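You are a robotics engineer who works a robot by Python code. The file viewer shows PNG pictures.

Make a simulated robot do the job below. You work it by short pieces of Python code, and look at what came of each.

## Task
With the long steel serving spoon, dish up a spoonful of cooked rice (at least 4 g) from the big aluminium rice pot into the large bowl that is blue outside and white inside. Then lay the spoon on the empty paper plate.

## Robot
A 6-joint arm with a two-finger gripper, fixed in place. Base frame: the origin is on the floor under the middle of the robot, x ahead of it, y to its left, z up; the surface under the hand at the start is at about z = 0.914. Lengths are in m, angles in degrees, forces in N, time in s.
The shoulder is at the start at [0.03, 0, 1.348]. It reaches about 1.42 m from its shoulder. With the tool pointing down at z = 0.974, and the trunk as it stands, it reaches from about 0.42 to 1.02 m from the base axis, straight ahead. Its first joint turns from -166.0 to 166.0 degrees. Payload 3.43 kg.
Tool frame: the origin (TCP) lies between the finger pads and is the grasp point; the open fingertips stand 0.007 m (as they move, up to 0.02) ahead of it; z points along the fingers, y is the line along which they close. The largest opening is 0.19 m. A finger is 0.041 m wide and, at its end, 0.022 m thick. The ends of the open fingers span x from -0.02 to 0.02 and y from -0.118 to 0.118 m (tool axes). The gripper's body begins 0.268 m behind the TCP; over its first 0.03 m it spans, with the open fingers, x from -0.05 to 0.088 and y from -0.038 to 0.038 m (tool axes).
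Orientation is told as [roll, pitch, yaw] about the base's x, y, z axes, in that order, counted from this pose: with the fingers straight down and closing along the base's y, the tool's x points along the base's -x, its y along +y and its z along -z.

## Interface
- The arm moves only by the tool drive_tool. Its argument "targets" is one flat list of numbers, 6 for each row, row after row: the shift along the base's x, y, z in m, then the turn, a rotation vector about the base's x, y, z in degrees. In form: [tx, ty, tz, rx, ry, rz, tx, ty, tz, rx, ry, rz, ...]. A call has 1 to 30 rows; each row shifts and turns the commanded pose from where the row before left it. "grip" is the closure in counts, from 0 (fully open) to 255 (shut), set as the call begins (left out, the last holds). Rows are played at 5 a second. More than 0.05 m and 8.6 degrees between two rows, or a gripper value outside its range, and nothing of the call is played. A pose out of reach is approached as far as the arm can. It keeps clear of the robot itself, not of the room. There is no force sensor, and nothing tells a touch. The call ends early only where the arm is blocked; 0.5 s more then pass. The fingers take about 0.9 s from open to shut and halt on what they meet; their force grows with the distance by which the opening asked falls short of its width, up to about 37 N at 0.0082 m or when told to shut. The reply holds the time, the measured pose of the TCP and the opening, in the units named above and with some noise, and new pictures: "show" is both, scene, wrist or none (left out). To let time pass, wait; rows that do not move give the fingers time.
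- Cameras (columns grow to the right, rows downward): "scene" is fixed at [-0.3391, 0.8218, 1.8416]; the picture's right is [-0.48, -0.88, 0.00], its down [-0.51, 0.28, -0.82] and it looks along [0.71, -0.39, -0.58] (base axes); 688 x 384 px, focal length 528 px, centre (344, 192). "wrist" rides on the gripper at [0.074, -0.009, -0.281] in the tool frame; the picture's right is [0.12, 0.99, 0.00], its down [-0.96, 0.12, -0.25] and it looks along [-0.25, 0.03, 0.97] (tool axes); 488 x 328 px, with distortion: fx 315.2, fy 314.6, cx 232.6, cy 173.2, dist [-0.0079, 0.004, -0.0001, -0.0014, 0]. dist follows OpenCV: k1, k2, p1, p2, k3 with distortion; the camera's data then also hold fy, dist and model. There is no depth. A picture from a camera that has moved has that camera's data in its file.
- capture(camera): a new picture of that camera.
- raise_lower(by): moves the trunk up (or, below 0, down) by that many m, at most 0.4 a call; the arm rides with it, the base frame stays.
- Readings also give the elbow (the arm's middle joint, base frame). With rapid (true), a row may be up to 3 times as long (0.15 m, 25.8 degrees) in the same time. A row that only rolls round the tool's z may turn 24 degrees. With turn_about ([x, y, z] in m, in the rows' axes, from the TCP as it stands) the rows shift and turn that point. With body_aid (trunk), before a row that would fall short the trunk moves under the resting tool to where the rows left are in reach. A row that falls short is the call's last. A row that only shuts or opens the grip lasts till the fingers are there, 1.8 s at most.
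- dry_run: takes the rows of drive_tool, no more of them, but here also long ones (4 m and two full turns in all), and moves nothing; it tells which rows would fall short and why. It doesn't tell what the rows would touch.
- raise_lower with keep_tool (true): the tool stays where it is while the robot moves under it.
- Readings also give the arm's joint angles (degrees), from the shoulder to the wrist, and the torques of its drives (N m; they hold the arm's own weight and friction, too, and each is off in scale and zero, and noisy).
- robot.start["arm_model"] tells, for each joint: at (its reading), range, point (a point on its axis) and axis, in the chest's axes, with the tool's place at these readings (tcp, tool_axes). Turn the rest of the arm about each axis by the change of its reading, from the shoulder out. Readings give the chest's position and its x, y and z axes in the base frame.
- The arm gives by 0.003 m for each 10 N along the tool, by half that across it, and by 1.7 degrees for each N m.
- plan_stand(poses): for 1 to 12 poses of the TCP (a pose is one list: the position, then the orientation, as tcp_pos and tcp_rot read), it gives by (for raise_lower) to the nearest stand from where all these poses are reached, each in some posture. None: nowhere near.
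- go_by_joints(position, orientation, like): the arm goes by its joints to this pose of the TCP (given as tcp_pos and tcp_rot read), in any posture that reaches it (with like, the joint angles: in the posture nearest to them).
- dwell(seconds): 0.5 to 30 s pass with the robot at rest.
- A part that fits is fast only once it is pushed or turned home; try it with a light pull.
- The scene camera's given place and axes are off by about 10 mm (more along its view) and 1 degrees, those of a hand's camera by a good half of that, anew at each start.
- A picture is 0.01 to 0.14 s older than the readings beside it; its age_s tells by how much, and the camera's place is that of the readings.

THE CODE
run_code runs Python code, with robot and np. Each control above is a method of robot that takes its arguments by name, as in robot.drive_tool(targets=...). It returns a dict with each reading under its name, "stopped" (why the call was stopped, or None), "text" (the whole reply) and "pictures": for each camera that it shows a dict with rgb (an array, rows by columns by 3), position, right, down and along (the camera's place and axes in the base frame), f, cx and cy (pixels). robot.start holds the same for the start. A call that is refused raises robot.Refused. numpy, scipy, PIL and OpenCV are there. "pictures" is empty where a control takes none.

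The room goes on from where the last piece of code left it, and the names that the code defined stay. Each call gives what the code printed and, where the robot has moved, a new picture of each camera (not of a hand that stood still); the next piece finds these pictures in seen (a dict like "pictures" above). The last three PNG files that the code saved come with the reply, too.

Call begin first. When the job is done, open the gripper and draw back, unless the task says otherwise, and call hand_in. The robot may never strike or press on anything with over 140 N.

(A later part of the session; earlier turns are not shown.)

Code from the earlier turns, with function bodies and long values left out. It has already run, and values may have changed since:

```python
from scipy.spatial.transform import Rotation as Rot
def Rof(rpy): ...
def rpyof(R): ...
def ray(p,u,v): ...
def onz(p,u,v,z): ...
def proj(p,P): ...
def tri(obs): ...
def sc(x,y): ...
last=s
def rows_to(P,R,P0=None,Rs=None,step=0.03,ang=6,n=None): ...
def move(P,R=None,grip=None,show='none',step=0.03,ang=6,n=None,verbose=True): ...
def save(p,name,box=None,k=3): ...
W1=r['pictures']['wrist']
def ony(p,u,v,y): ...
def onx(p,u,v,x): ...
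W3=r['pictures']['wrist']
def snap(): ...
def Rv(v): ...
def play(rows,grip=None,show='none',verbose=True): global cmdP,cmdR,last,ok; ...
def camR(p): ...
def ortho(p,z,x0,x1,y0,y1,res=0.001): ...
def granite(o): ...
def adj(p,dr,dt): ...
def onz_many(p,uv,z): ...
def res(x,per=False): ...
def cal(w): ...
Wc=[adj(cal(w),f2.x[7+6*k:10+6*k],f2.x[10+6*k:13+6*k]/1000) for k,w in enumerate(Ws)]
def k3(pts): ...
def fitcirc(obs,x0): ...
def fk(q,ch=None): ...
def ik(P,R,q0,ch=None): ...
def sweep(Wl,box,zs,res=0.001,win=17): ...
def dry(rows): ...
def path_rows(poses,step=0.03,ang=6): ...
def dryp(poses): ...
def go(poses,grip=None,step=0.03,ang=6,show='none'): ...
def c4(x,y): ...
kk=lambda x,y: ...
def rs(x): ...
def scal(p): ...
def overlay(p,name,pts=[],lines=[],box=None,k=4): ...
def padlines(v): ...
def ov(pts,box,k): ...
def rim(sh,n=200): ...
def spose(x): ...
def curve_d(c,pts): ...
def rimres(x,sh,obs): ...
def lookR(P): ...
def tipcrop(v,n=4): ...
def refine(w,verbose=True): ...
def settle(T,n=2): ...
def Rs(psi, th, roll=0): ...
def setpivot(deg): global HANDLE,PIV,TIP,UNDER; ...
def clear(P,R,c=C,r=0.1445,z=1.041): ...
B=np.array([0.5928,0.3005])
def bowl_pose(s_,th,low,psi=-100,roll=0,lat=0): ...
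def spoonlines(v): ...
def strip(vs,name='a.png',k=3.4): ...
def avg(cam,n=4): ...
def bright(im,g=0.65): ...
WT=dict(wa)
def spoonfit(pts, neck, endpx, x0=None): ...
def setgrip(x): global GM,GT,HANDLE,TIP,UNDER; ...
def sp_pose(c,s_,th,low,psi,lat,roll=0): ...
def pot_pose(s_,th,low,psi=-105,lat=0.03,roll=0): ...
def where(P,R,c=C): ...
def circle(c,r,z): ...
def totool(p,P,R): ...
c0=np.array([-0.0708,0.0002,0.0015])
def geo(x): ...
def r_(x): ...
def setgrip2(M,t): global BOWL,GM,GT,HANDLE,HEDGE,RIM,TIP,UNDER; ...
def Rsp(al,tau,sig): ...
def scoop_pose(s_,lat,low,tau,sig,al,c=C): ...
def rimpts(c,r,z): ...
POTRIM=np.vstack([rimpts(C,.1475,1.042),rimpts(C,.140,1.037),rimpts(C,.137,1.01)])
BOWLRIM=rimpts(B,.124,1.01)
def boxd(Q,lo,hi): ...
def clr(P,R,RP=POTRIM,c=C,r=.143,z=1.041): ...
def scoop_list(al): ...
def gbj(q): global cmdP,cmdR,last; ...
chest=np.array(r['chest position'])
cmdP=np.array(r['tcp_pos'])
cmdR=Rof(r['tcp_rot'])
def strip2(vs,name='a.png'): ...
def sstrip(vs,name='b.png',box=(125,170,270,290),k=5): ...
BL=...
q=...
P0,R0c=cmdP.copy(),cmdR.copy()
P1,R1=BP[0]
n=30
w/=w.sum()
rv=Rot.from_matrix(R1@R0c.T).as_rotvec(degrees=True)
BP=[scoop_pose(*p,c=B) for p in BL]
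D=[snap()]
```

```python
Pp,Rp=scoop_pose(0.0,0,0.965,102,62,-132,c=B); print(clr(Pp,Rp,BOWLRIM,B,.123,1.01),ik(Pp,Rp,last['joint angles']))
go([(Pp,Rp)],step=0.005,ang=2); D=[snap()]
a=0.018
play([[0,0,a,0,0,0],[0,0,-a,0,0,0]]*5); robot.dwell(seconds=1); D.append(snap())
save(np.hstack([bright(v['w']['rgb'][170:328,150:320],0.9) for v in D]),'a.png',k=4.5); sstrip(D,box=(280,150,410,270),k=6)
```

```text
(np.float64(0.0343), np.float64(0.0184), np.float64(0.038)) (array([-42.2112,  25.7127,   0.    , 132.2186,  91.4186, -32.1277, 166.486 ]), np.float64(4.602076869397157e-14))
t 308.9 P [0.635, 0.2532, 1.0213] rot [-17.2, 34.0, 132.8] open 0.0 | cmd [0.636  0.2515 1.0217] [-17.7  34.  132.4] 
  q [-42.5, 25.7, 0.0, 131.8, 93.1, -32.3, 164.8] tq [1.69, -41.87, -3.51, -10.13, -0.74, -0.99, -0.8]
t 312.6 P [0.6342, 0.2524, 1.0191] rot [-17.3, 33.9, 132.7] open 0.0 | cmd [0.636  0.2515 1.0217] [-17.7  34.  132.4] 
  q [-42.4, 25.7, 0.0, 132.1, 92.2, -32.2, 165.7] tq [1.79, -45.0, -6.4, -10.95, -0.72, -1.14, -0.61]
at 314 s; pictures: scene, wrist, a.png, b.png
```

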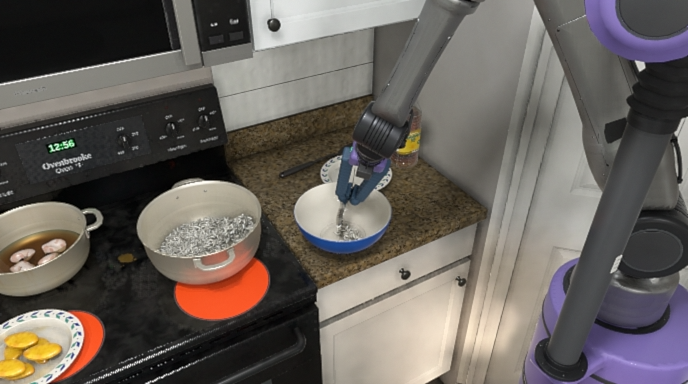

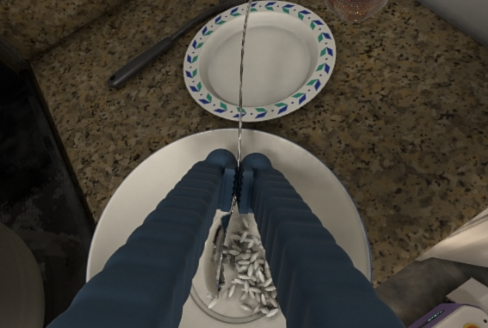

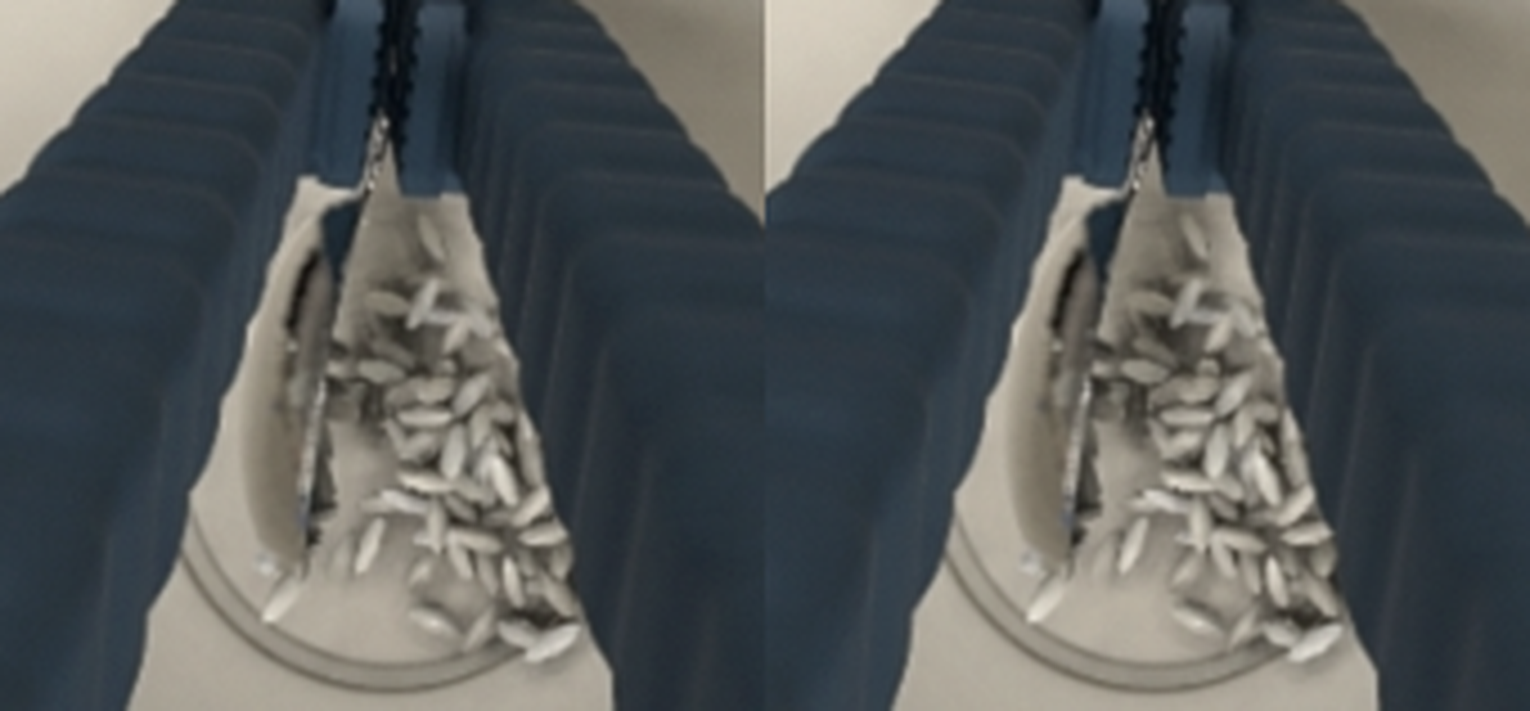

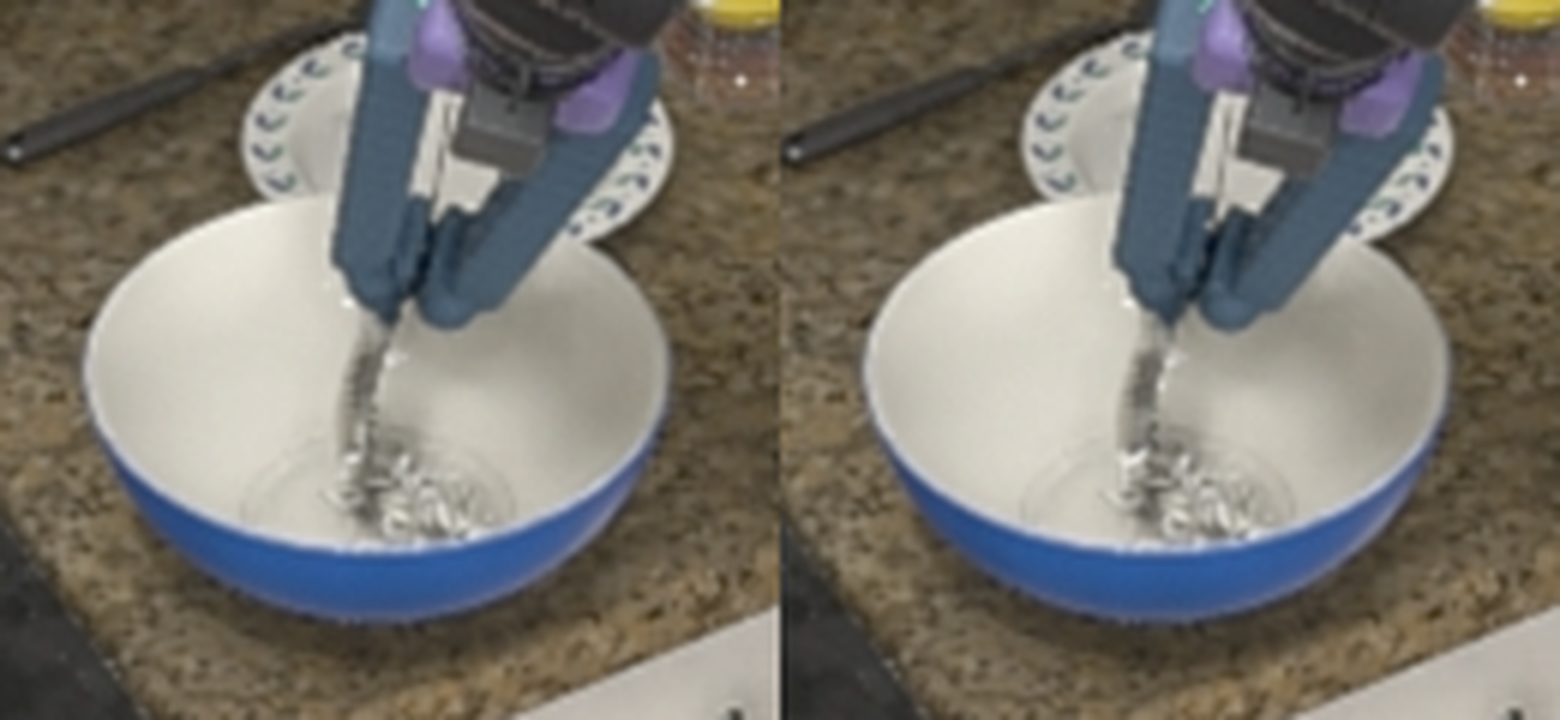

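```python
Pv,Rv_=scoop_pose(-0.005,0,1.03,80,60,-120,c=B)
go([(cmdP+[0,0,0.06],cmdR),(Pv,Rv_)],step=0.01,ang=2)
pile=np.array([0.585,0.288,0.925])
print(Rv_.T@(pile-Pv))
Pv2=Pv+Rv_@np.array([-0.0,0.075,0.0]); Pv2[2]=Pv[2]
for cand in (Pv+Rv_[:,1]*0.085,Pv-Rv_[:,1]*0.085,Pv+np.array([Rv_[0,0],Rv_[1,0],0])*-0.16,Pv+np.array([Rv_[0,0],Rv_[1,0],0])*0.08):
    print(cand,proj(WT,Rv_.T@(pile-cand)),ik(cand,Rv_,last['joint angles'])[0].round(0))
E0=snap(); E0['s']=avg('scene'); E0['w']=avg('wrist')
save(E0['w'],'a.png',(130,150,340,328),6); save(E0['s'],'b.png',(280,140,410,270),9)
```

```text
t 318.3 P [0.6519, 0.2781, 1.0895] rot [9.3, 35.4, 159.8] open 0.0 | cmd [0.6525 0.2763 1.0903] [  9.2  35.2 159.9] 
  q [-45.0, 25.9, 0.0, 114.8, 126.7, -47.1, 108.5] tq [1.62, -46.72, -3.54, -12.19, -1.14, -0.9, -0.69]
[-0.1505 -0.0032  0.0968]
[0.6163 0.2002 1.1013] [[155.6156 264.7641]] [-42.  19.   0. 125. 122. -43. 111.]
[0.6888 0.3524 1.0792] [[283.978  279.0443]] [-47.  33.   0. 103. 131. -51. 105.]
[0.5299 0.3213 1.0903] [[222.3929 178.7962]] [-57.  23.   0. 121. 130. -51. 117.]
[0.7139 0.2538 1.0903] [[218.6982 326.7628]] [-39.  28.   0. 110. 126. -45. 103.]
at 323 s; pictures: scene, wrist, a.png, b.png
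```

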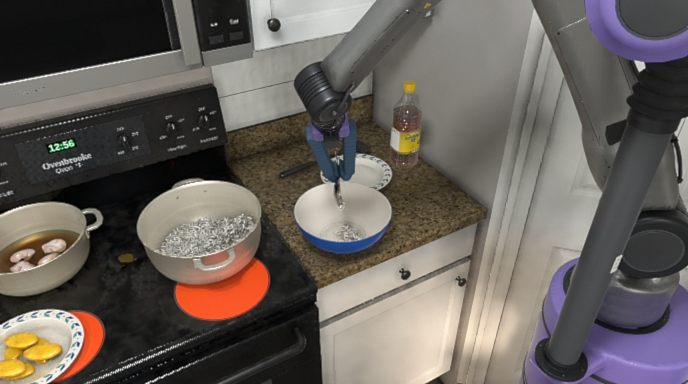

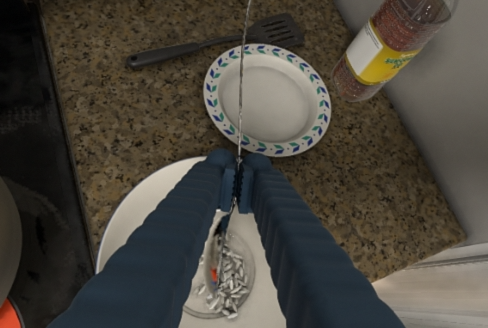

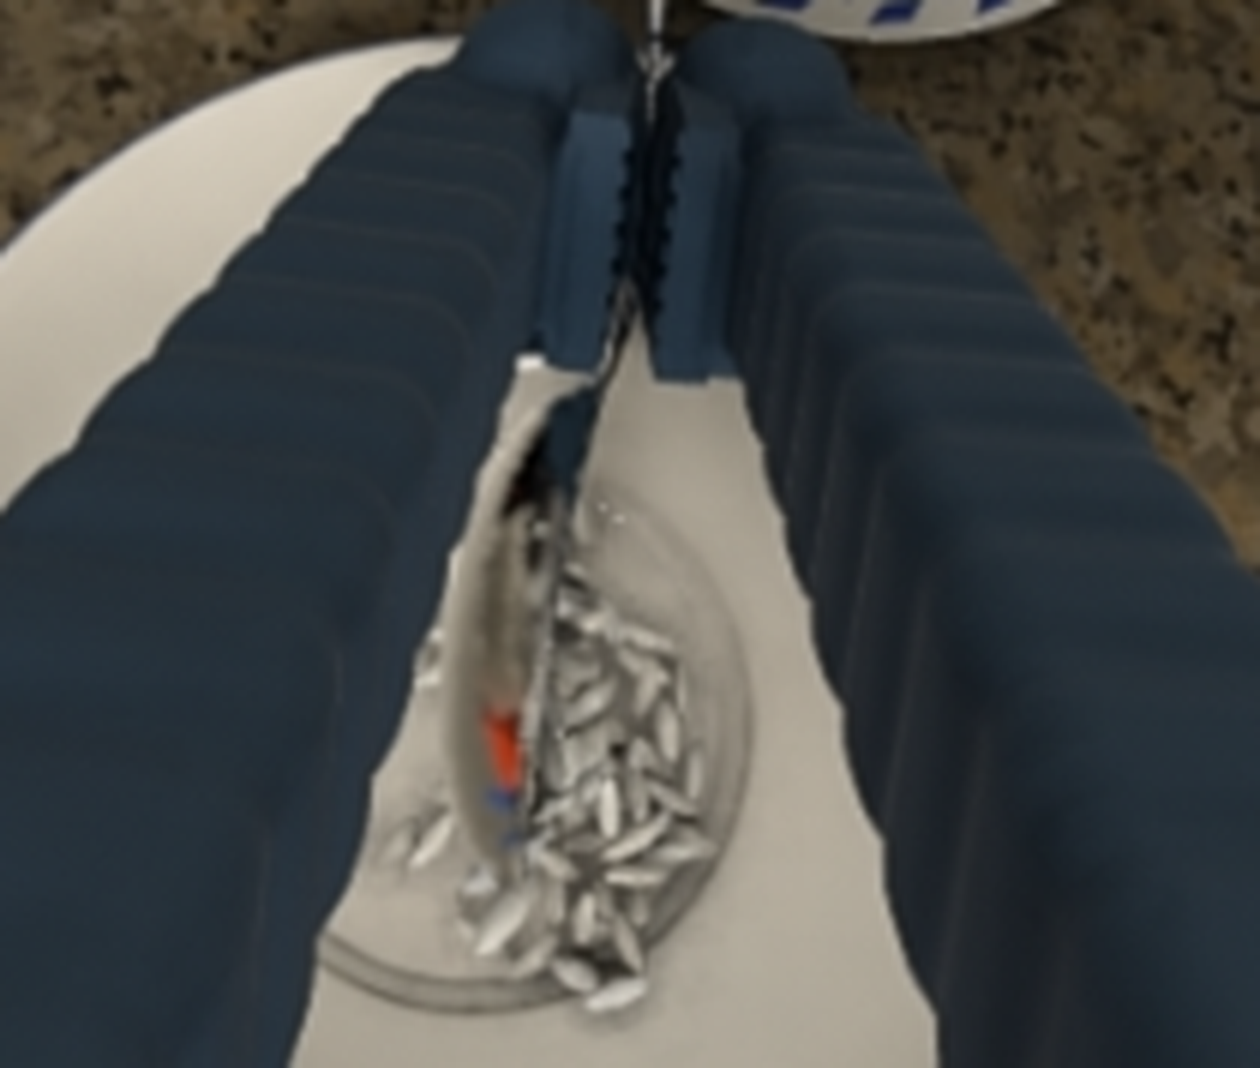

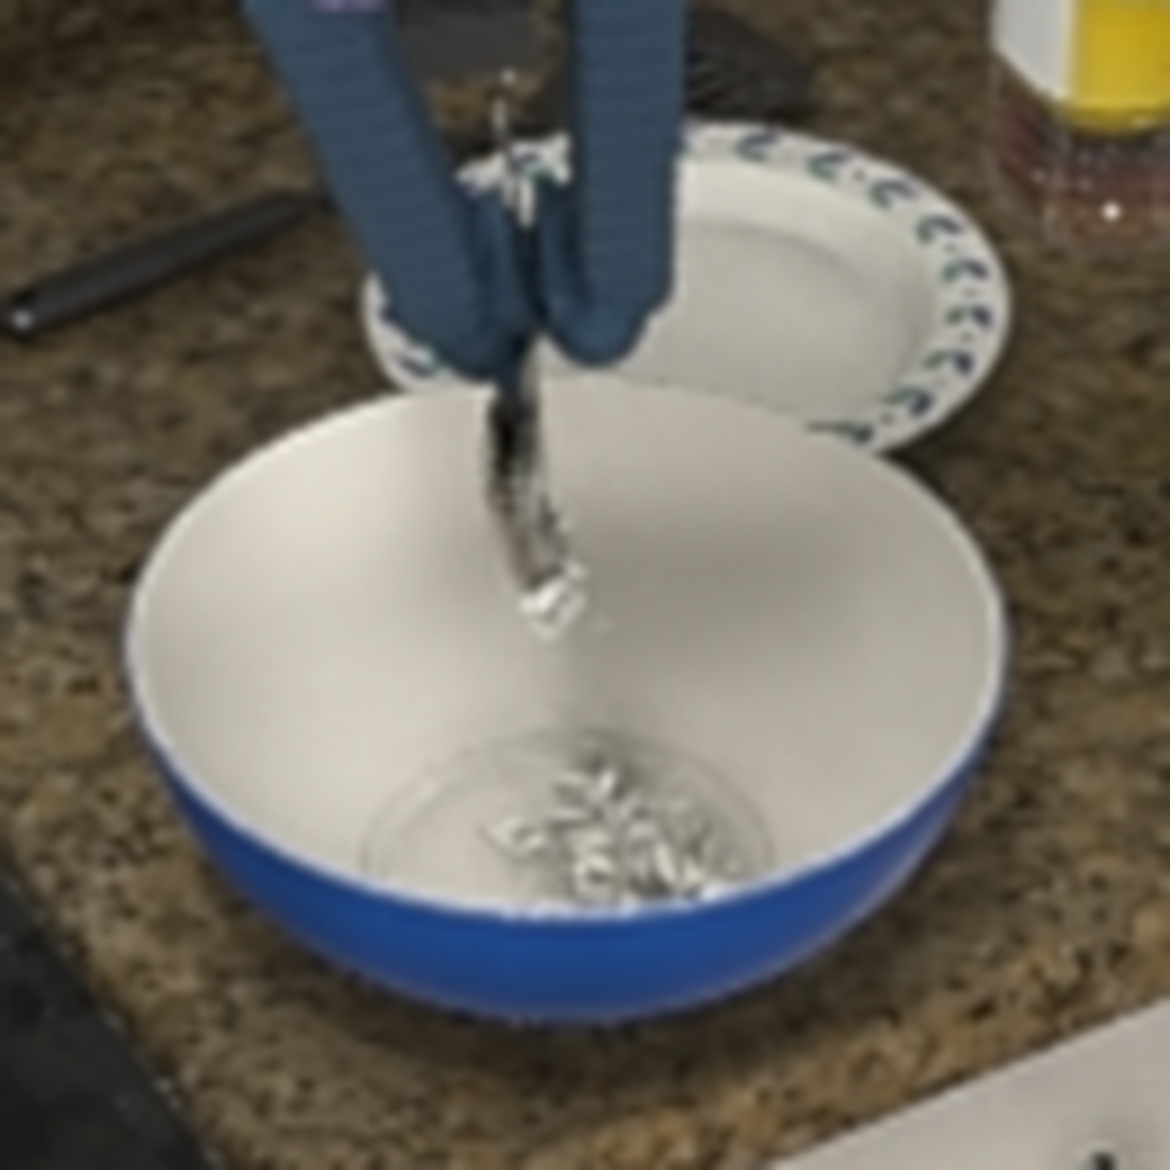

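```python
PL=np.array([0.8232,0.1213])
w=Wc[6]
print('spatula',onz(w,*kk(876,978),0.925),onz(cal(W1),*kk(610,957),0.925),onz(cal(W1),*kk(300,945),0.925),onz(cal(W3),*kk(1330,520),0.918),onz(cal(W3),*kk(1420,400),0.918))
print('plate flat',*fitcirc([(Wc[6],k3([(505,800),(727,805),(618,703),(615,897)])),(cal(W3),k3([(1040,320),(1325,300),(1200,165),(1160,457)])),(Wc[2],k3([(1010,480),(1292,440),(1170,294)]))],[.823,.121,.916,.075]))
def platez(Q):
    r=np.hypot(Q[:,0]-PL[0],Q[:,1]-PL[1]); return np.where(r<0.111,np.interp(r,[0,.072,.088,.111],[.9155,.9155,.929,.931]),0.9139)
# fingertip surface, tool frame (closed)
def fingerpts(op=0.0):
    out=[]
    for sg in (-1,1):
        for x in np.linspace(-.0175,.0175,5):
            for a in np.linspace(0,np.pi,9): out.append([x,sg*(op/2+.0125-.012*np.cos(a)),.0065+.012*np.sin(a)])
            for y,z in ((.025,.016),(.035,.011),(.043,.008),(.046,.003),(.048,-.02)): out.append([x*1.15,sg*(op/2+y),z])
        for x in (-.027,.027): out.append([x,sg*(op/2+.016),.008])
    return np.array(out)
def place_pose(back,side,gap,tau,sig,al):
    R=Rsp(al,tau,sig); f=R@GM@np.array([-1,0,0]); f=f[:2]/np.linalg.norm(f[:2]); l=np.array([-f[1],f[0]])
    xy=PL+f*back+l*side-(R@(GM@c0+GT))[:2]; P=np.r_[xy,1.0]; Q=P+BOWL@R.T
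    P[2]-=(Q[:,2]-platez(Q)).min()-gap; return P,R
def pclr(P,R,op=0.0):
    return [round(float((Q[:,2]-platez(Q)).min()),4) for Q in (P+BOWL@R.T,P+HEDGE@R.T,P+fingerpts(op)@R.T)]
for al in (-25,-35):
  for tau,sig in ((62,85),(62,82),(55,80),(50,76)):
    P,R=place_pose(0.04,0.012,0,tau,sig,al); q,e=ik(P,R,last['joint angles'])
    print(al,tau,sig,P.round(3),pclr(P,R),pclr(P,R,0.01)[2],'end',(P+R@HANDLE[-1]).round(3),'wrist',(P-.415*R[:,2]).round(2),q.round(0),float(clr(P,R,BOWLRIM,B,.123,1.01)[1]))
```

```text
spatula [0.9294 0.319  0.925 ] [0.936  0.3276 0.925 ] [0.9537 0.1099 0.925 ] [0.9289 0.0234 0.918 ] [0.9588 0.0941 0.918 ]
plate flat [0.8253 0.1225 0.9084 0.0765] [ 0.7  0.   0.3 -3.7 -0.7 -0.1 -0.   0.4 -0.8  0.2  1.3]
-25 62 85 [0.85  0.144 0.942] [0.0, 0.0108, -0.001] -0.003 end [0.893 0.296 0.95 ] wrist [0.67 0.14 1.32] [-12.  38.   0. 110. -34.   8. 154.] 0.0867
-25 62 82 [0.849 0.144 0.945] [0.0, 0.0175, 0.0012] -0.0008 end [0.889 0.297 0.961] wrist [0.66 0.12 1.32] [ -11.   38.    0.  111. -199.   -4.  318.] 0.0885
-25 55 80 [0.849 0.145 0.945] [0.0, 0.0182, -0.0032] -0.0058 end [0.883 0.299 0.962] wrist [0.62 0.12 1.29] [-12.  37.   0. 118.  24. -10.  95.] 0.0737
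-25 50 76 [0.847 0.146 0.948] [0.0, 0.0233, -0.0044] -0.0074 end [0.874 0.301 0.969] wrist [0.58 0.11 1.27] [-11.  38.   0. 123.   7. -21. 109.] 0.0652
-35 62 85 [0.853 0.139 0.942] [0.0, 0.0108, -0.001] -0.003 end [0.923 0.281 0.95 ] wrist [0.68 0.17 1.32] [ -14.   39.    0.  108.  314.   13. -182.] 0.0896
-35 62 82 [0.853 0.139 0.945] [0.0, 0.0175, 0.0012] -0.0008 end [0.918 0.283 0.961] wrist [0.66 0.15 1.32] [ -13.   38.    0.  110.  309.    9. -179.] 0.09
-35 55 80 [0.852 0.14  0.945] [0.0, 0.0182, -0.0032] -0.0058 end [0.913 0.286 0.962] wrist [0.62 0.16 1.29] [-15.  38.   0. 116.  60. -13.  69.] 0.0726
-35 50 76 [0.851 0.141 0.948] [0.0, 0.0233, -0.0044] -0.0074 end [0.904 0.289 0.969] wrist [0.59 0.15 1.27] [-15.  38.   0. 122.  32. -22.  96.] 0.0604
at 323 s; pictures: none, as the robot has not moved
```

```python
ALP,TAUP,SIGP=-22,60,80
Pf,Rf=place_pose(0.04,0.012,0,TAUP,SIGP,ALP); print(Pf,pclr(Pf,Rf),pclr(Pf,Rf,0.008),'end',(Pf+Rf@HANDLE[-1]).round(3))
way=[(cmdP,cmdR),(np.array([0.70,0.24,1.11]),Rsp(-75,66,66)),(Pf+[-0.02,0,0.12],Rf),(Pf+[0,0,0.03],Rf),(Pf,Rf)]
for cz in (1.35,1.44):
    ch=np.array([chest[0],chest[1],cz]); q=np.array(last['joint angles']); print(cz)
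    for (Pa_,Ra_),(Pb_,Rb_) in zip(way[:-1],way[1:]):
        rv=Rot.from_matrix(Rb_@Ra_.T).as_rotvec(degrees=True)
        for t in np.linspace(0,1,13)[1:]:
            P=Pa_+(Pb_-Pa_)*t;R=Rv(rv*t)@Ra_; q,e=ik(P,R,q,ch)
            if abs(t-.5)<1e-6 or t==1: print('  ',P.round(3),q.round(0),'wrist',(P-.415*R[:,2]).round(2),'elbow',fk(q,ch)[2][3].round(2),'low',min((P+BOWL@R.T)[:,2].min(),(P+HEDGE@R.T)[:,2].min()).round(3))
```

```text
[0.8473 0.1459 0.9469] [0.0, 0.021, 0.001] [0.0, 0.021, -0.0007] end [0.876 0.301 0.966]
1.35
   [0.676 0.258 1.1  ] [-40.  32.   0. 124. 100. -33. 112.] wrist [0.45 0.36 1.43] elbow [0.29 0.22 1.81] low 1.043
   [0.7  0.24 1.11] [-34.  29.   0. 127.  87. -25.  97.] wrist [0.47 0.3  1.45] elbow [0.29 0.18 1.83] low 1.061
   [0.764 0.193 1.088] [-21.  31.   0. 126.  56. -14.  93.] wrist [0.54 0.2  1.44] elbow [0.34 0.12 1.81] low 1.048
   [0.827 0.146 1.067] [-10.  36.   0. 117. -30.  -2. 145.] wrist [0.63 0.1  1.43] elbow [0.39 0.06 1.79] low 1.036
   [0.837 0.146 1.022] [-10.  40.   0. 116. -13.  -6. 127.] wrist [0.64 0.1  1.38] elbow [0.43 0.07 1.76] low 0.991
   [0.847 0.146 0.977] [ -9.  45.   0. 115.  -9.  -9. 123.] wrist [0.65 0.1  1.34] elbow [0.46 0.07 1.72] low 0.946
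   [0.847 0.146 0.962] [ -9.  46.   0. 115.  -8. -10. 122.] wrist [0.65 0.1  1.32] elbow [0.47 0.07 1.71] low 0.93
   [0.847 0.146 0.947] [ -9.  48.   0. 115.  -7. -12. 121.] wrist [0.65 0.1  1.31] elbow [0.47 0.07 1.7 ] low 0.916
1.44
   [0.676 0.258 1.1  ] [-41.  41.   0. 125.  85. -33. 130.] wrist [0.45 0.36 1.43] elbow [0.34 0.27 1.84] low 1.043
   [0.7  0.24 1.11] [-34.  39.   0. 128.  66. -28. 120.] wrist [0.47 0.3  1.45] elbow [0.35 0.22 1.86] low 1.061
   [0.764 0.193 1.088] [-21.  41.   0. 127.  34. -21. 116.] wrist [0.54 0.2  1.44] elbow [0.41 0.15 1.85] low 1.048
   [0.827 0.146 1.067] [-10.  44.   0. 118.  -6. -11. 121.] wrist [0.63 0.1  1.43] elbow [0.45 0.07 1.82] low 1.036
   [0.837 0.146 1.022] [-10.  49.   0. 116.  -5. -14. 120.] wrist [0.64 0.1  1.38] elbow [0.48 0.08 1.78] low 0.991
   [0.847 0.146 0.977] [ -9.  53.   0. 114.  -5. -16. 119.] wrist [0.65 0.1  1.34] elbow [0.51 0.08 1.75] low 0.946
   [0.847 0.146 0.962] [ -9.  55.   0. 113.  -5. -17. 119.] wrist [0.65 0.1  1.32] elbow [0.51 0.08 1.73] low 0.93
   [0.847 0.146 0.947] [ -9.  56.   0. 113.  -4. -18. 119.] wrist [0.65 0.1  1.31] elbow [0.52 0.08 1.72] low 0.916
at 323 s; pictures: none, as the robot has not moved
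```

```python
r=robot.raise_lower(by=0.205,keep_tool=True); chest=np.array(r['chest position']); print(r['tcp_pos'],r['tcp_rot'],r['joint angles'],r['opening'],chest); cmdP=np.array(r['tcp_pos']); cmdR=Rof(r['tcp_rot']); last=r
go([(np.array([0.66,0.25,1.105]),Rsp(-75,66,66)),(np.array([0.665,0.205,1.085]),Rf)],step=0.01,ang=3)
E1=snap(); E1['w']=avg('wrist',6); E1['s']=avg('scene',4)
u=proj(cal(E1['w']),pile)[0].astype(int); print(u)
im=E1['w']['rgb'][max(0,u[1]-50):u[1]+50,u[0]-55:u[0]+55].astype(float); im=np.clip((im-im.min())/(im.max()-im.min())*255,0,255).astype(np.uint8)
save(im,'a.png',k=10); save(E1['s'],'b.png',(290,140,420,270),8)
```

```text
[0.6521, 0.2781, 1.0891] [9.3, 35.4, 159.8] [-45.1, 43.8, 0.0, 119.1, 104.0, -37.2, 138.7] 0.0 [0.0011 0.0007 1.4415]
t 336.7 P [0.6646, 0.2035, 1.0851] rot [26.6, 12.9, -101.9] open 0.0 | cmd [0.665 0.205 1.085] [  26.8   13.  -101.8] 
  q [-20.4, 36.6, 0.0, 137.7, 10.0, -23.8, 115.1] tq [1.78, -48.27, -5.34, -5.78, -0.4, -0.63, -0.68]
[107 120]
at 338 s; pictures: scene, wrist, a.png, b.png
```

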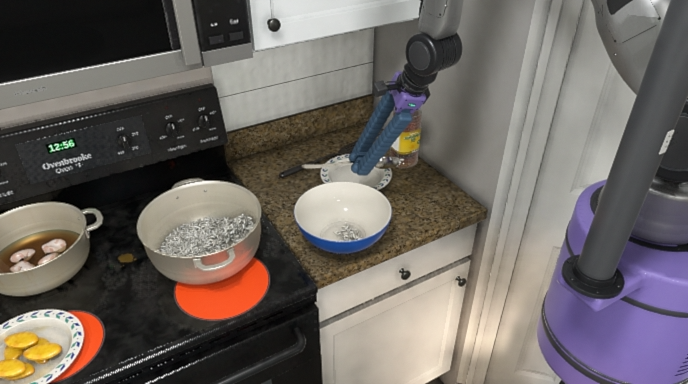

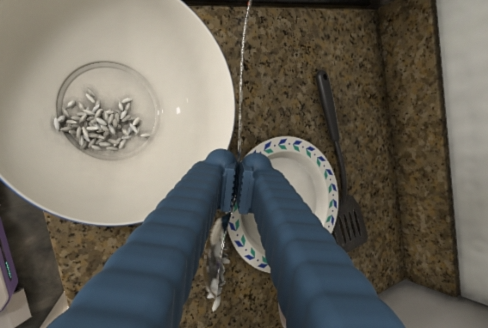

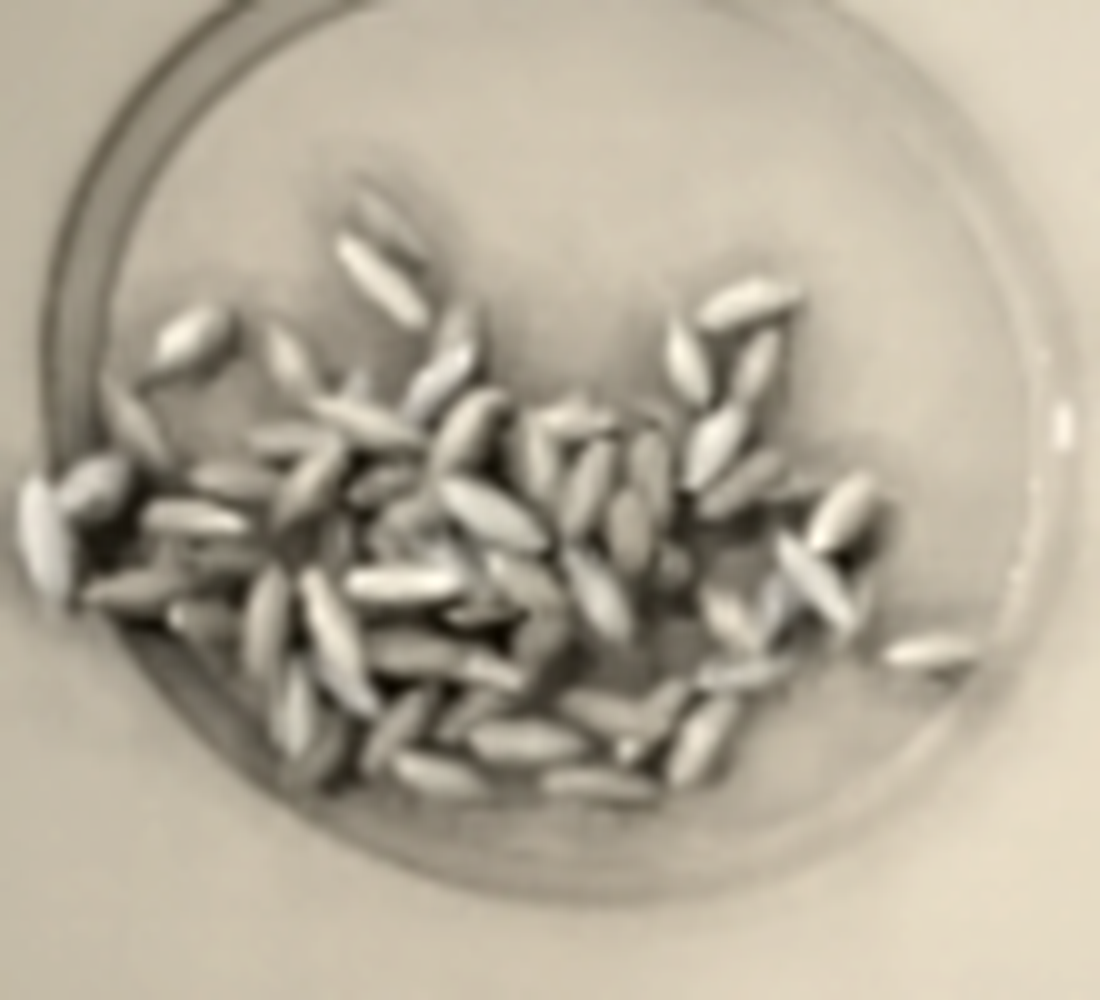

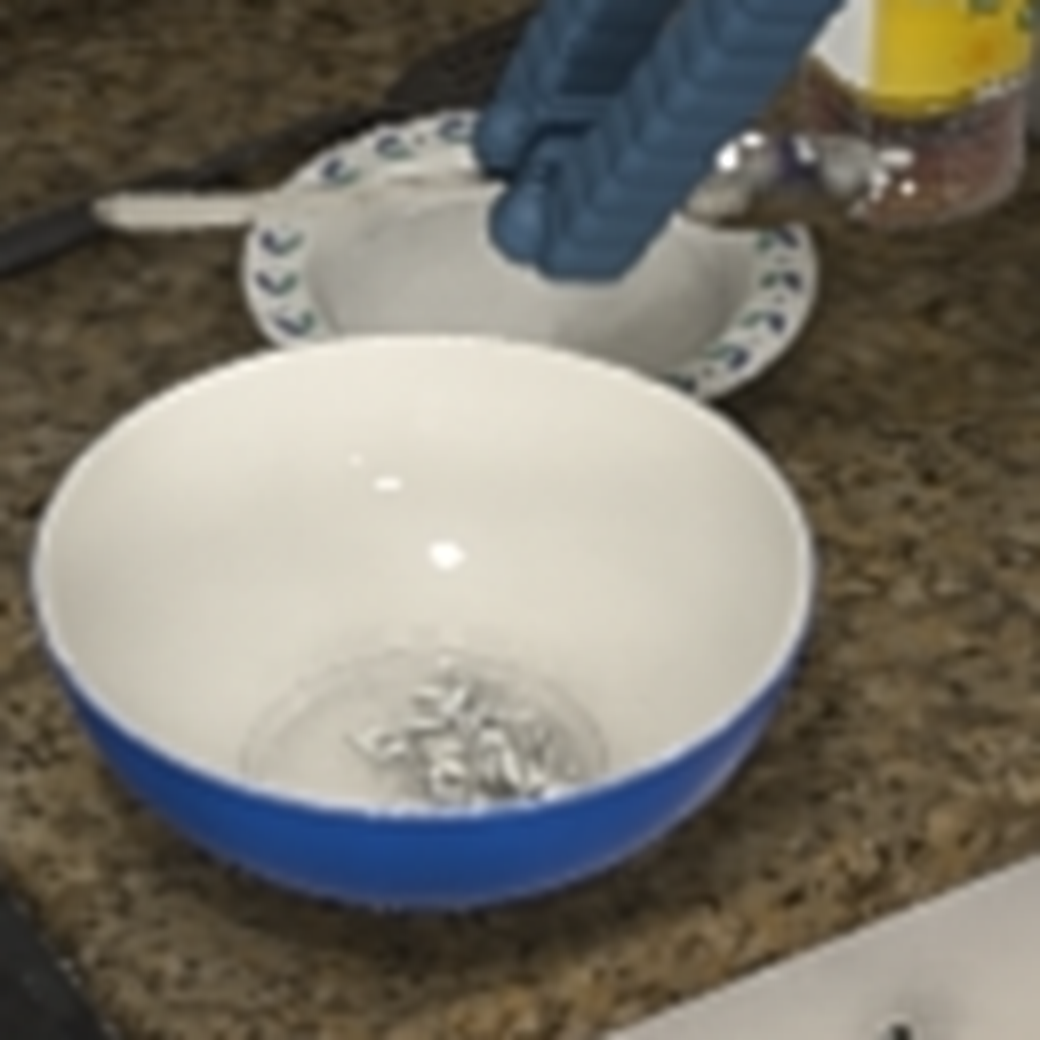

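```python
go([(Pf+[-0.03,0.01,0.11],Rf),(Pf+[0,0,0.03],Rf)],step=0.012,ang=3)
go([(Pf+[0,0,0.008],Rf)],step=0.004)
J0=snap(); J0['s']=avg('scene'); print(pclr(J0['P'],J0['R']))
overlay(cal(J0['w']),'a.png',lines=[circle(PL,.110,.9303)],k=3)
overlay(scal(J0['s']),'b.png',lines=[J0['P']+RIM@J0['R'].T,J0['P']+HANDLE@J0['R'].T],box=(285,125,415,205),k=11)
```

```text
t 342.6 P [0.8482, 0.1441, 0.9779] rot [27.0, 12.9, -101.8] open 0.0 | cmd [0.8473 0.1459 0.9769] [  26.8   13.  -101.8] 
  q [-9.5, 53.0, 0.0, 113.7, -4.0, -16.3, 118.5] tq [0.2, -62.24, -4.98, -9.67, -0.42, -1.23, -0.71]
t 344.0 P [0.8504, 0.146, 0.9534] rot [26.9, 12.9, -101.8] open 0.0 | cmd [0.8473 0.1459 0.9549] [  26.8   13.  -101.8] 
  q [-9.5, 55.2, 0.0, 112.9, -3.6, -17.8, 118.1] tq [0.35, -64.15, -5.09, -8.09, -0.33, -1.35, -0.68]
[0.007, 0.0275, 0.0077]
at 345 s; pictures: scene, wrist, a.png, b.png
```

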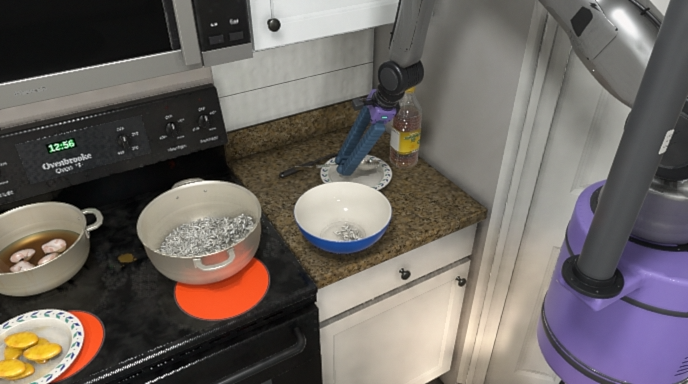

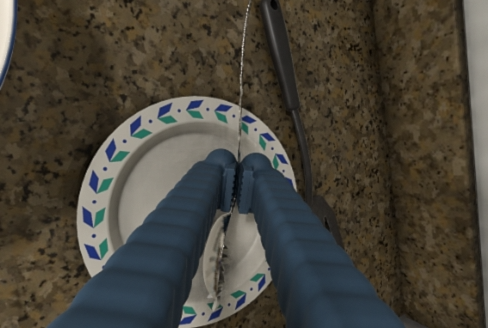

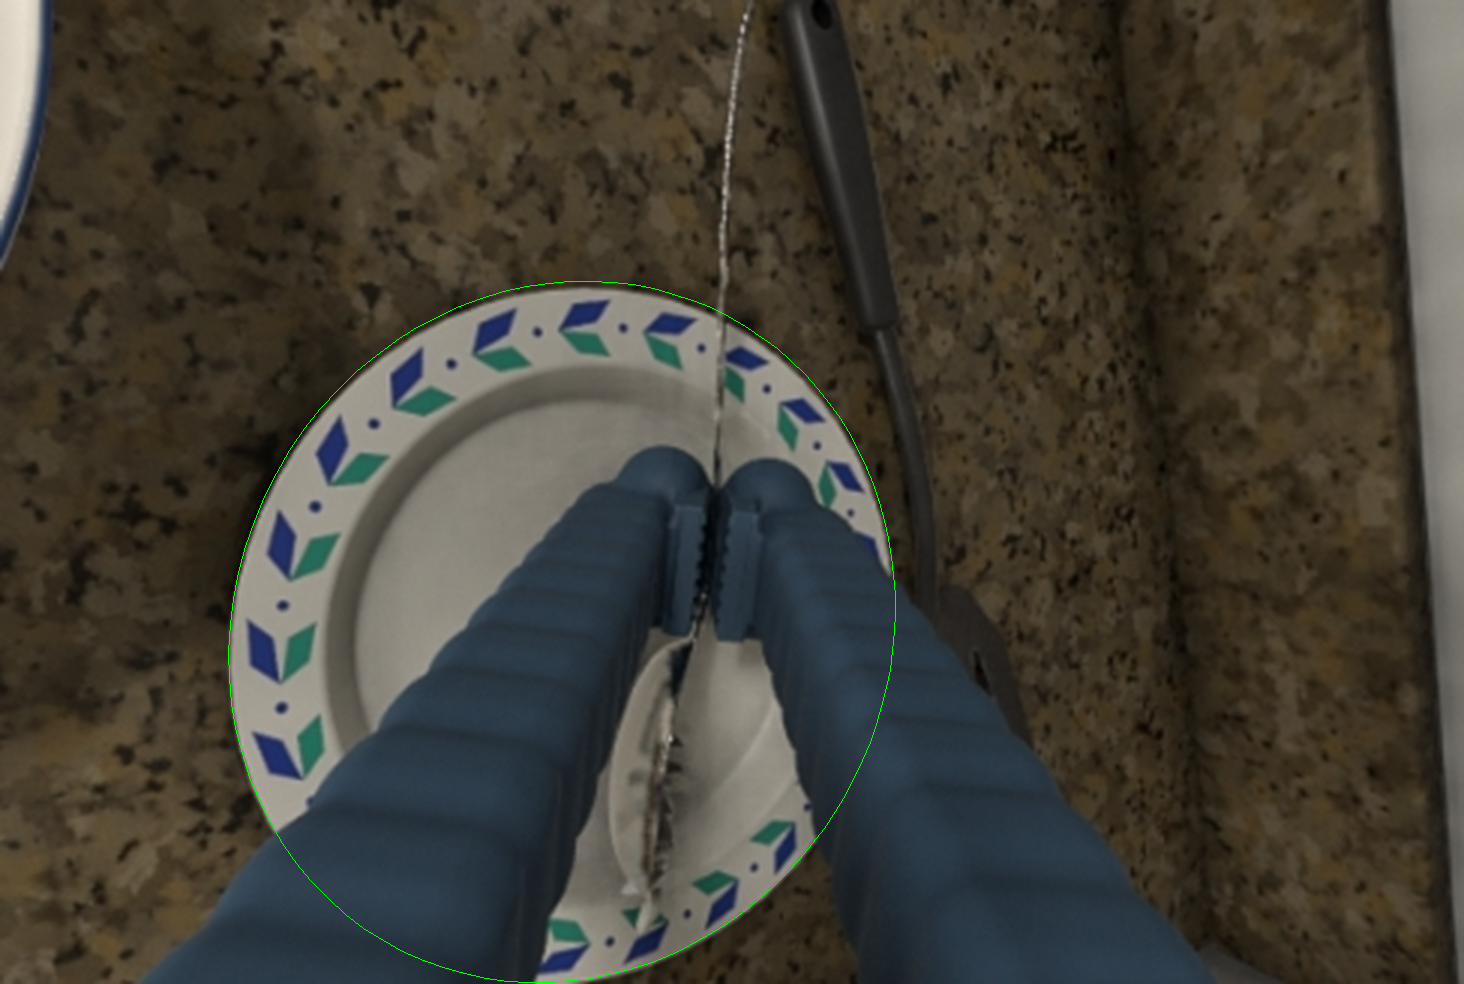

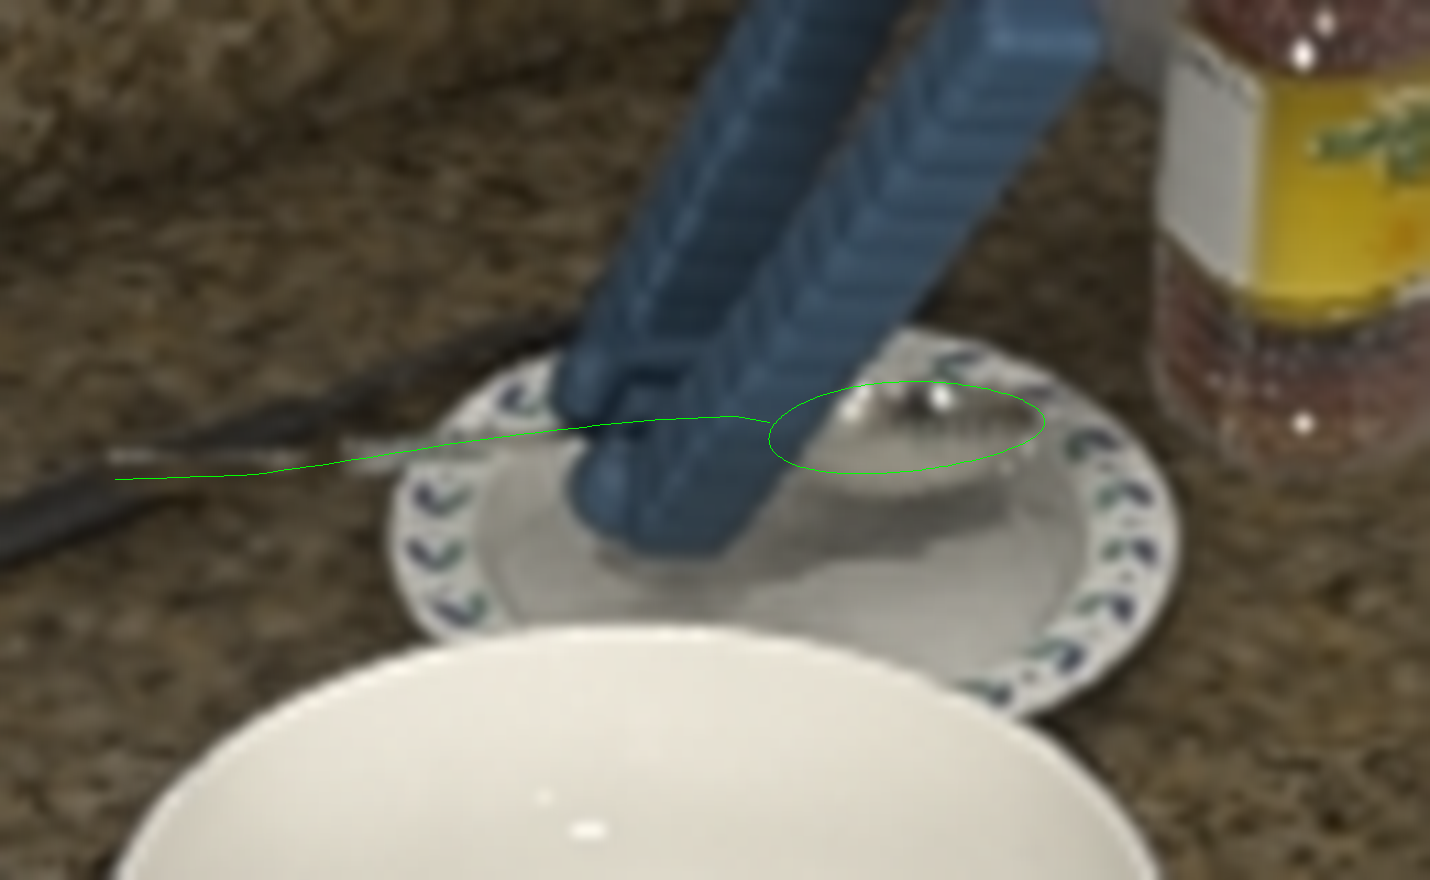

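```python
Pf,Rf=place_pose(0.04,0.008,0.003,60,82,ALP); print(Pf,pclr(Pf,Rf))
go([(Pf+[-0.002,0,0.004],Rf),(Pf+[-0.002,0,0.001],Rf)],step=0.002,ang=1)
J1=snap(); print(pclr(J1['P'],J1['R']))
play([[0]*6],grip=245); J2=snap(); print(J2['op'],J2['P'])
strip2([J0,J1,J2]); sstrip([J1,J2],box=(290,125,410,205),k=6.5)
```

```text
[0.844  0.1469 0.9478] [0.003, 0.0196, 0.0025]
t 346.1 P [0.8433, 0.1473, 0.9479] rot [26.8, 11.1, -102.8] open 0.0 | cmd [0.842  0.1469 0.9488] [  26.5   11.3 -102.8] 
  q [-10.8, 55.6, 0.0, 113.0, 4.0, -17.5, 112.2] tq [1.35, -61.8, -5.17, -7.33, -0.36, -1.06, -0.93]
[0.0035, 0.0195, 0.0026]
t 347.0 P [0.8429, 0.1457, 0.9488] rot [26.8, 11.1, -102.8] open 0.008 | cmd [0.842  0.1469 0.9488] [  26.5   11.3 -102.8] 
  q [-10.8, 55.6, 0.0, 113.0, 3.9, -17.4, 112.2] tq [-0.04, -60.92, -4.22, -7.3, -0.27, -0.81, -0.8]
0.008 [0.8431 0.1473 0.9475]
at 349 s; pictures: scene, wrist, a.png, b.png
```

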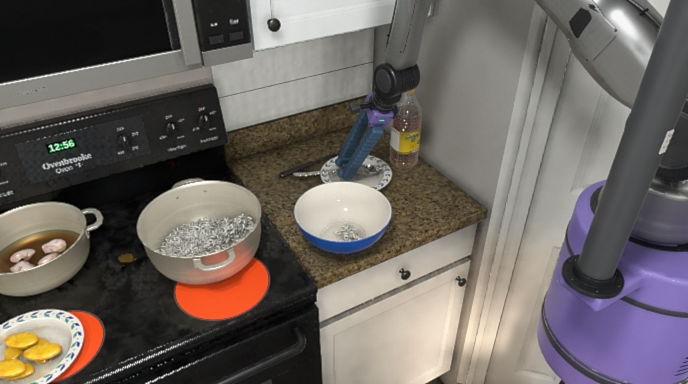

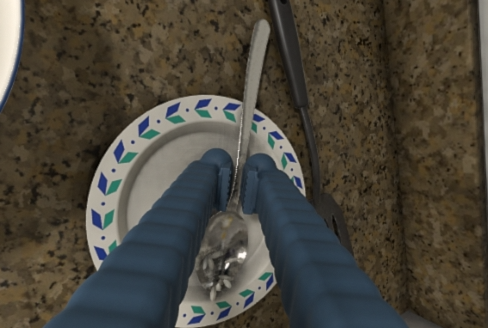

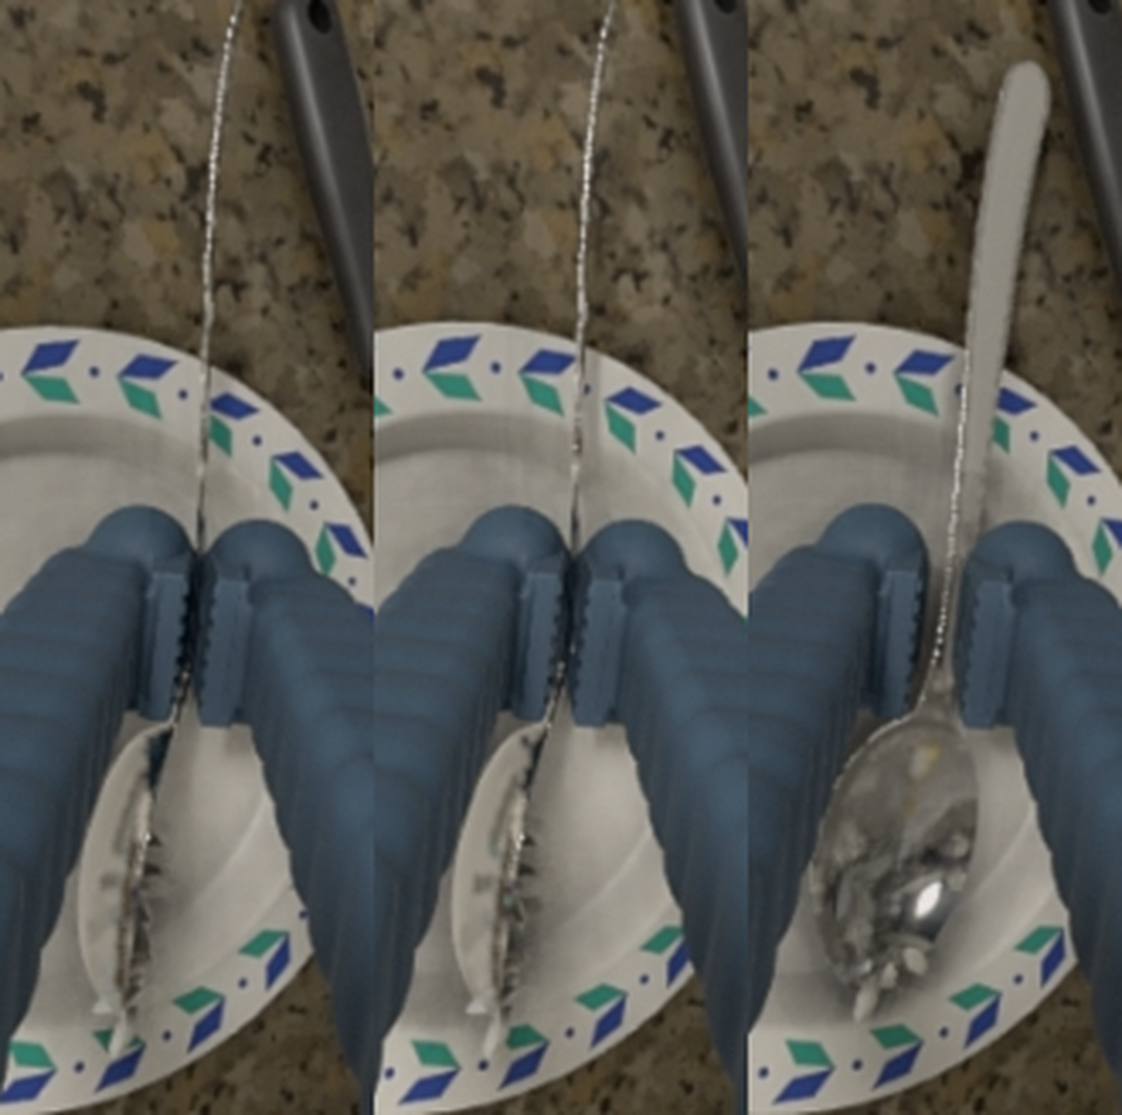

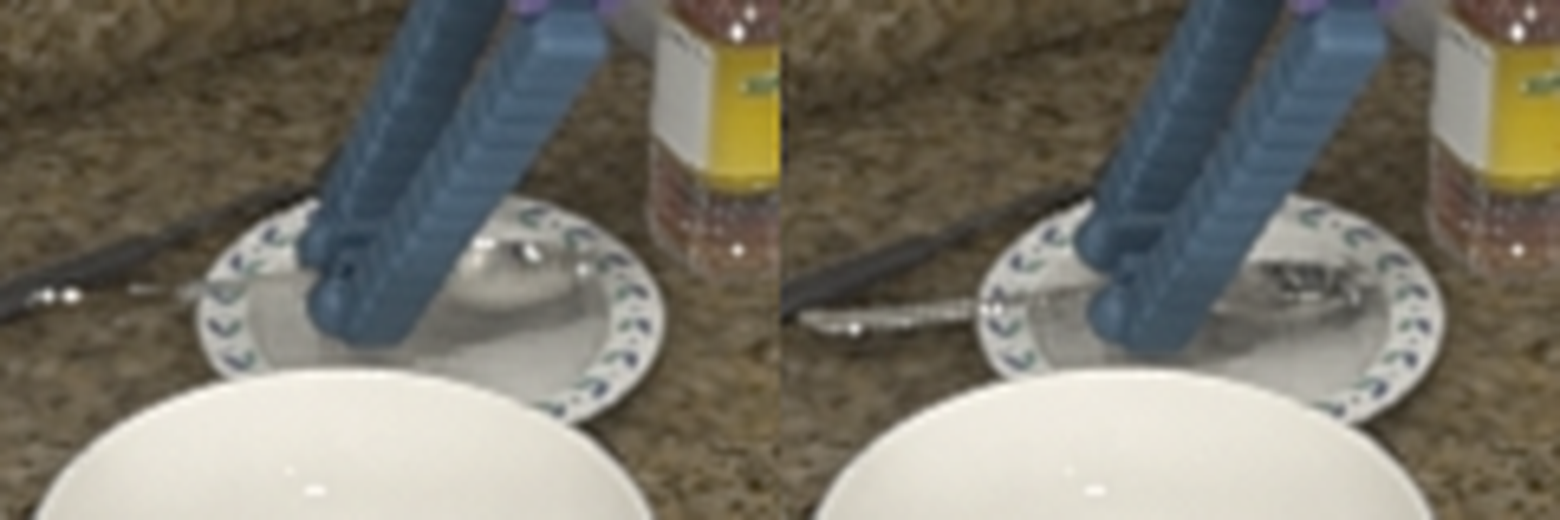

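```python
zb=-cmdR[:,2]
play([list(zb*0.001)+[0,0,0]]*2,grip=232)
go([(cmdP+zb*0.03,cmdR)],step=0.005); J3=snap()
go([(cmdP+zb*0.07+[-0.02,0,0],cmdR)],step=0.015)
play([[0]*6],grip=0)
J4=snap(); J4['w']=avg('wrist'); J4['s']=avg('scene')
save(J4['w'],'a.png',(140,0,400,328),4); save(J4['s'],'b.png',(270,120,430,270),8)
```

```text
t 352.3 P [0.8422, 0.1455, 0.9501] rot [26.7, 11.1, -102.8] open 0.0166 | cmd [0.841  0.1468 0.9506] [  26.5   11.3 -102.8] 
  q [-10.7, 55.3, 0.0, 113.1, 3.9, -17.3, 112.2] tq [2.44, -62.96, -5.3, -7.88, -0.56, -0.92, -0.59]
t 354.5 P [0.829, 0.1427, 0.976] rot [26.7, 11.1, -102.8] open 0.0166 | cmd [0.8268 0.1446 0.9769] [  26.5   11.3 -102.8] 
  q [-10.8, 52.3, 0.0, 116.0, 4.1, -17.1, 112.1] tq [0.72, -60.05, -5.21, -7.77, -0.37, -0.88, -0.66]
t 358.0 P [0.7737, 0.1372, 1.0404] rot [26.8, 11.1, -102.8] open 0.0166 | cmd [0.7736 0.1396 1.0383] [  26.5   11.3 -102.8] 
  q [-11.2, 44.2, 0.0, 124.9, 4.5, -18.0, 112.1] tq [0.81, -54.51, -3.82, -8.61, -0.34, -0.85, -0.74]
t 359.5 P [0.7735, 0.1376, 1.04] rot [26.4, 11.2, -102.9] open 0.1899 | cmd [0.7736 0.1396 1.0383] [  26.5   11.3 -102.8] 
  q [-11.2, 44.2, 0.0, 124.6, 4.5, -17.3, 112.1] tq [1.45, -55.03, -3.59, -8.6, -0.48, -0.92, -0.85]
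at 364 s; pictures: scene, wrist, a.png, b.png
```

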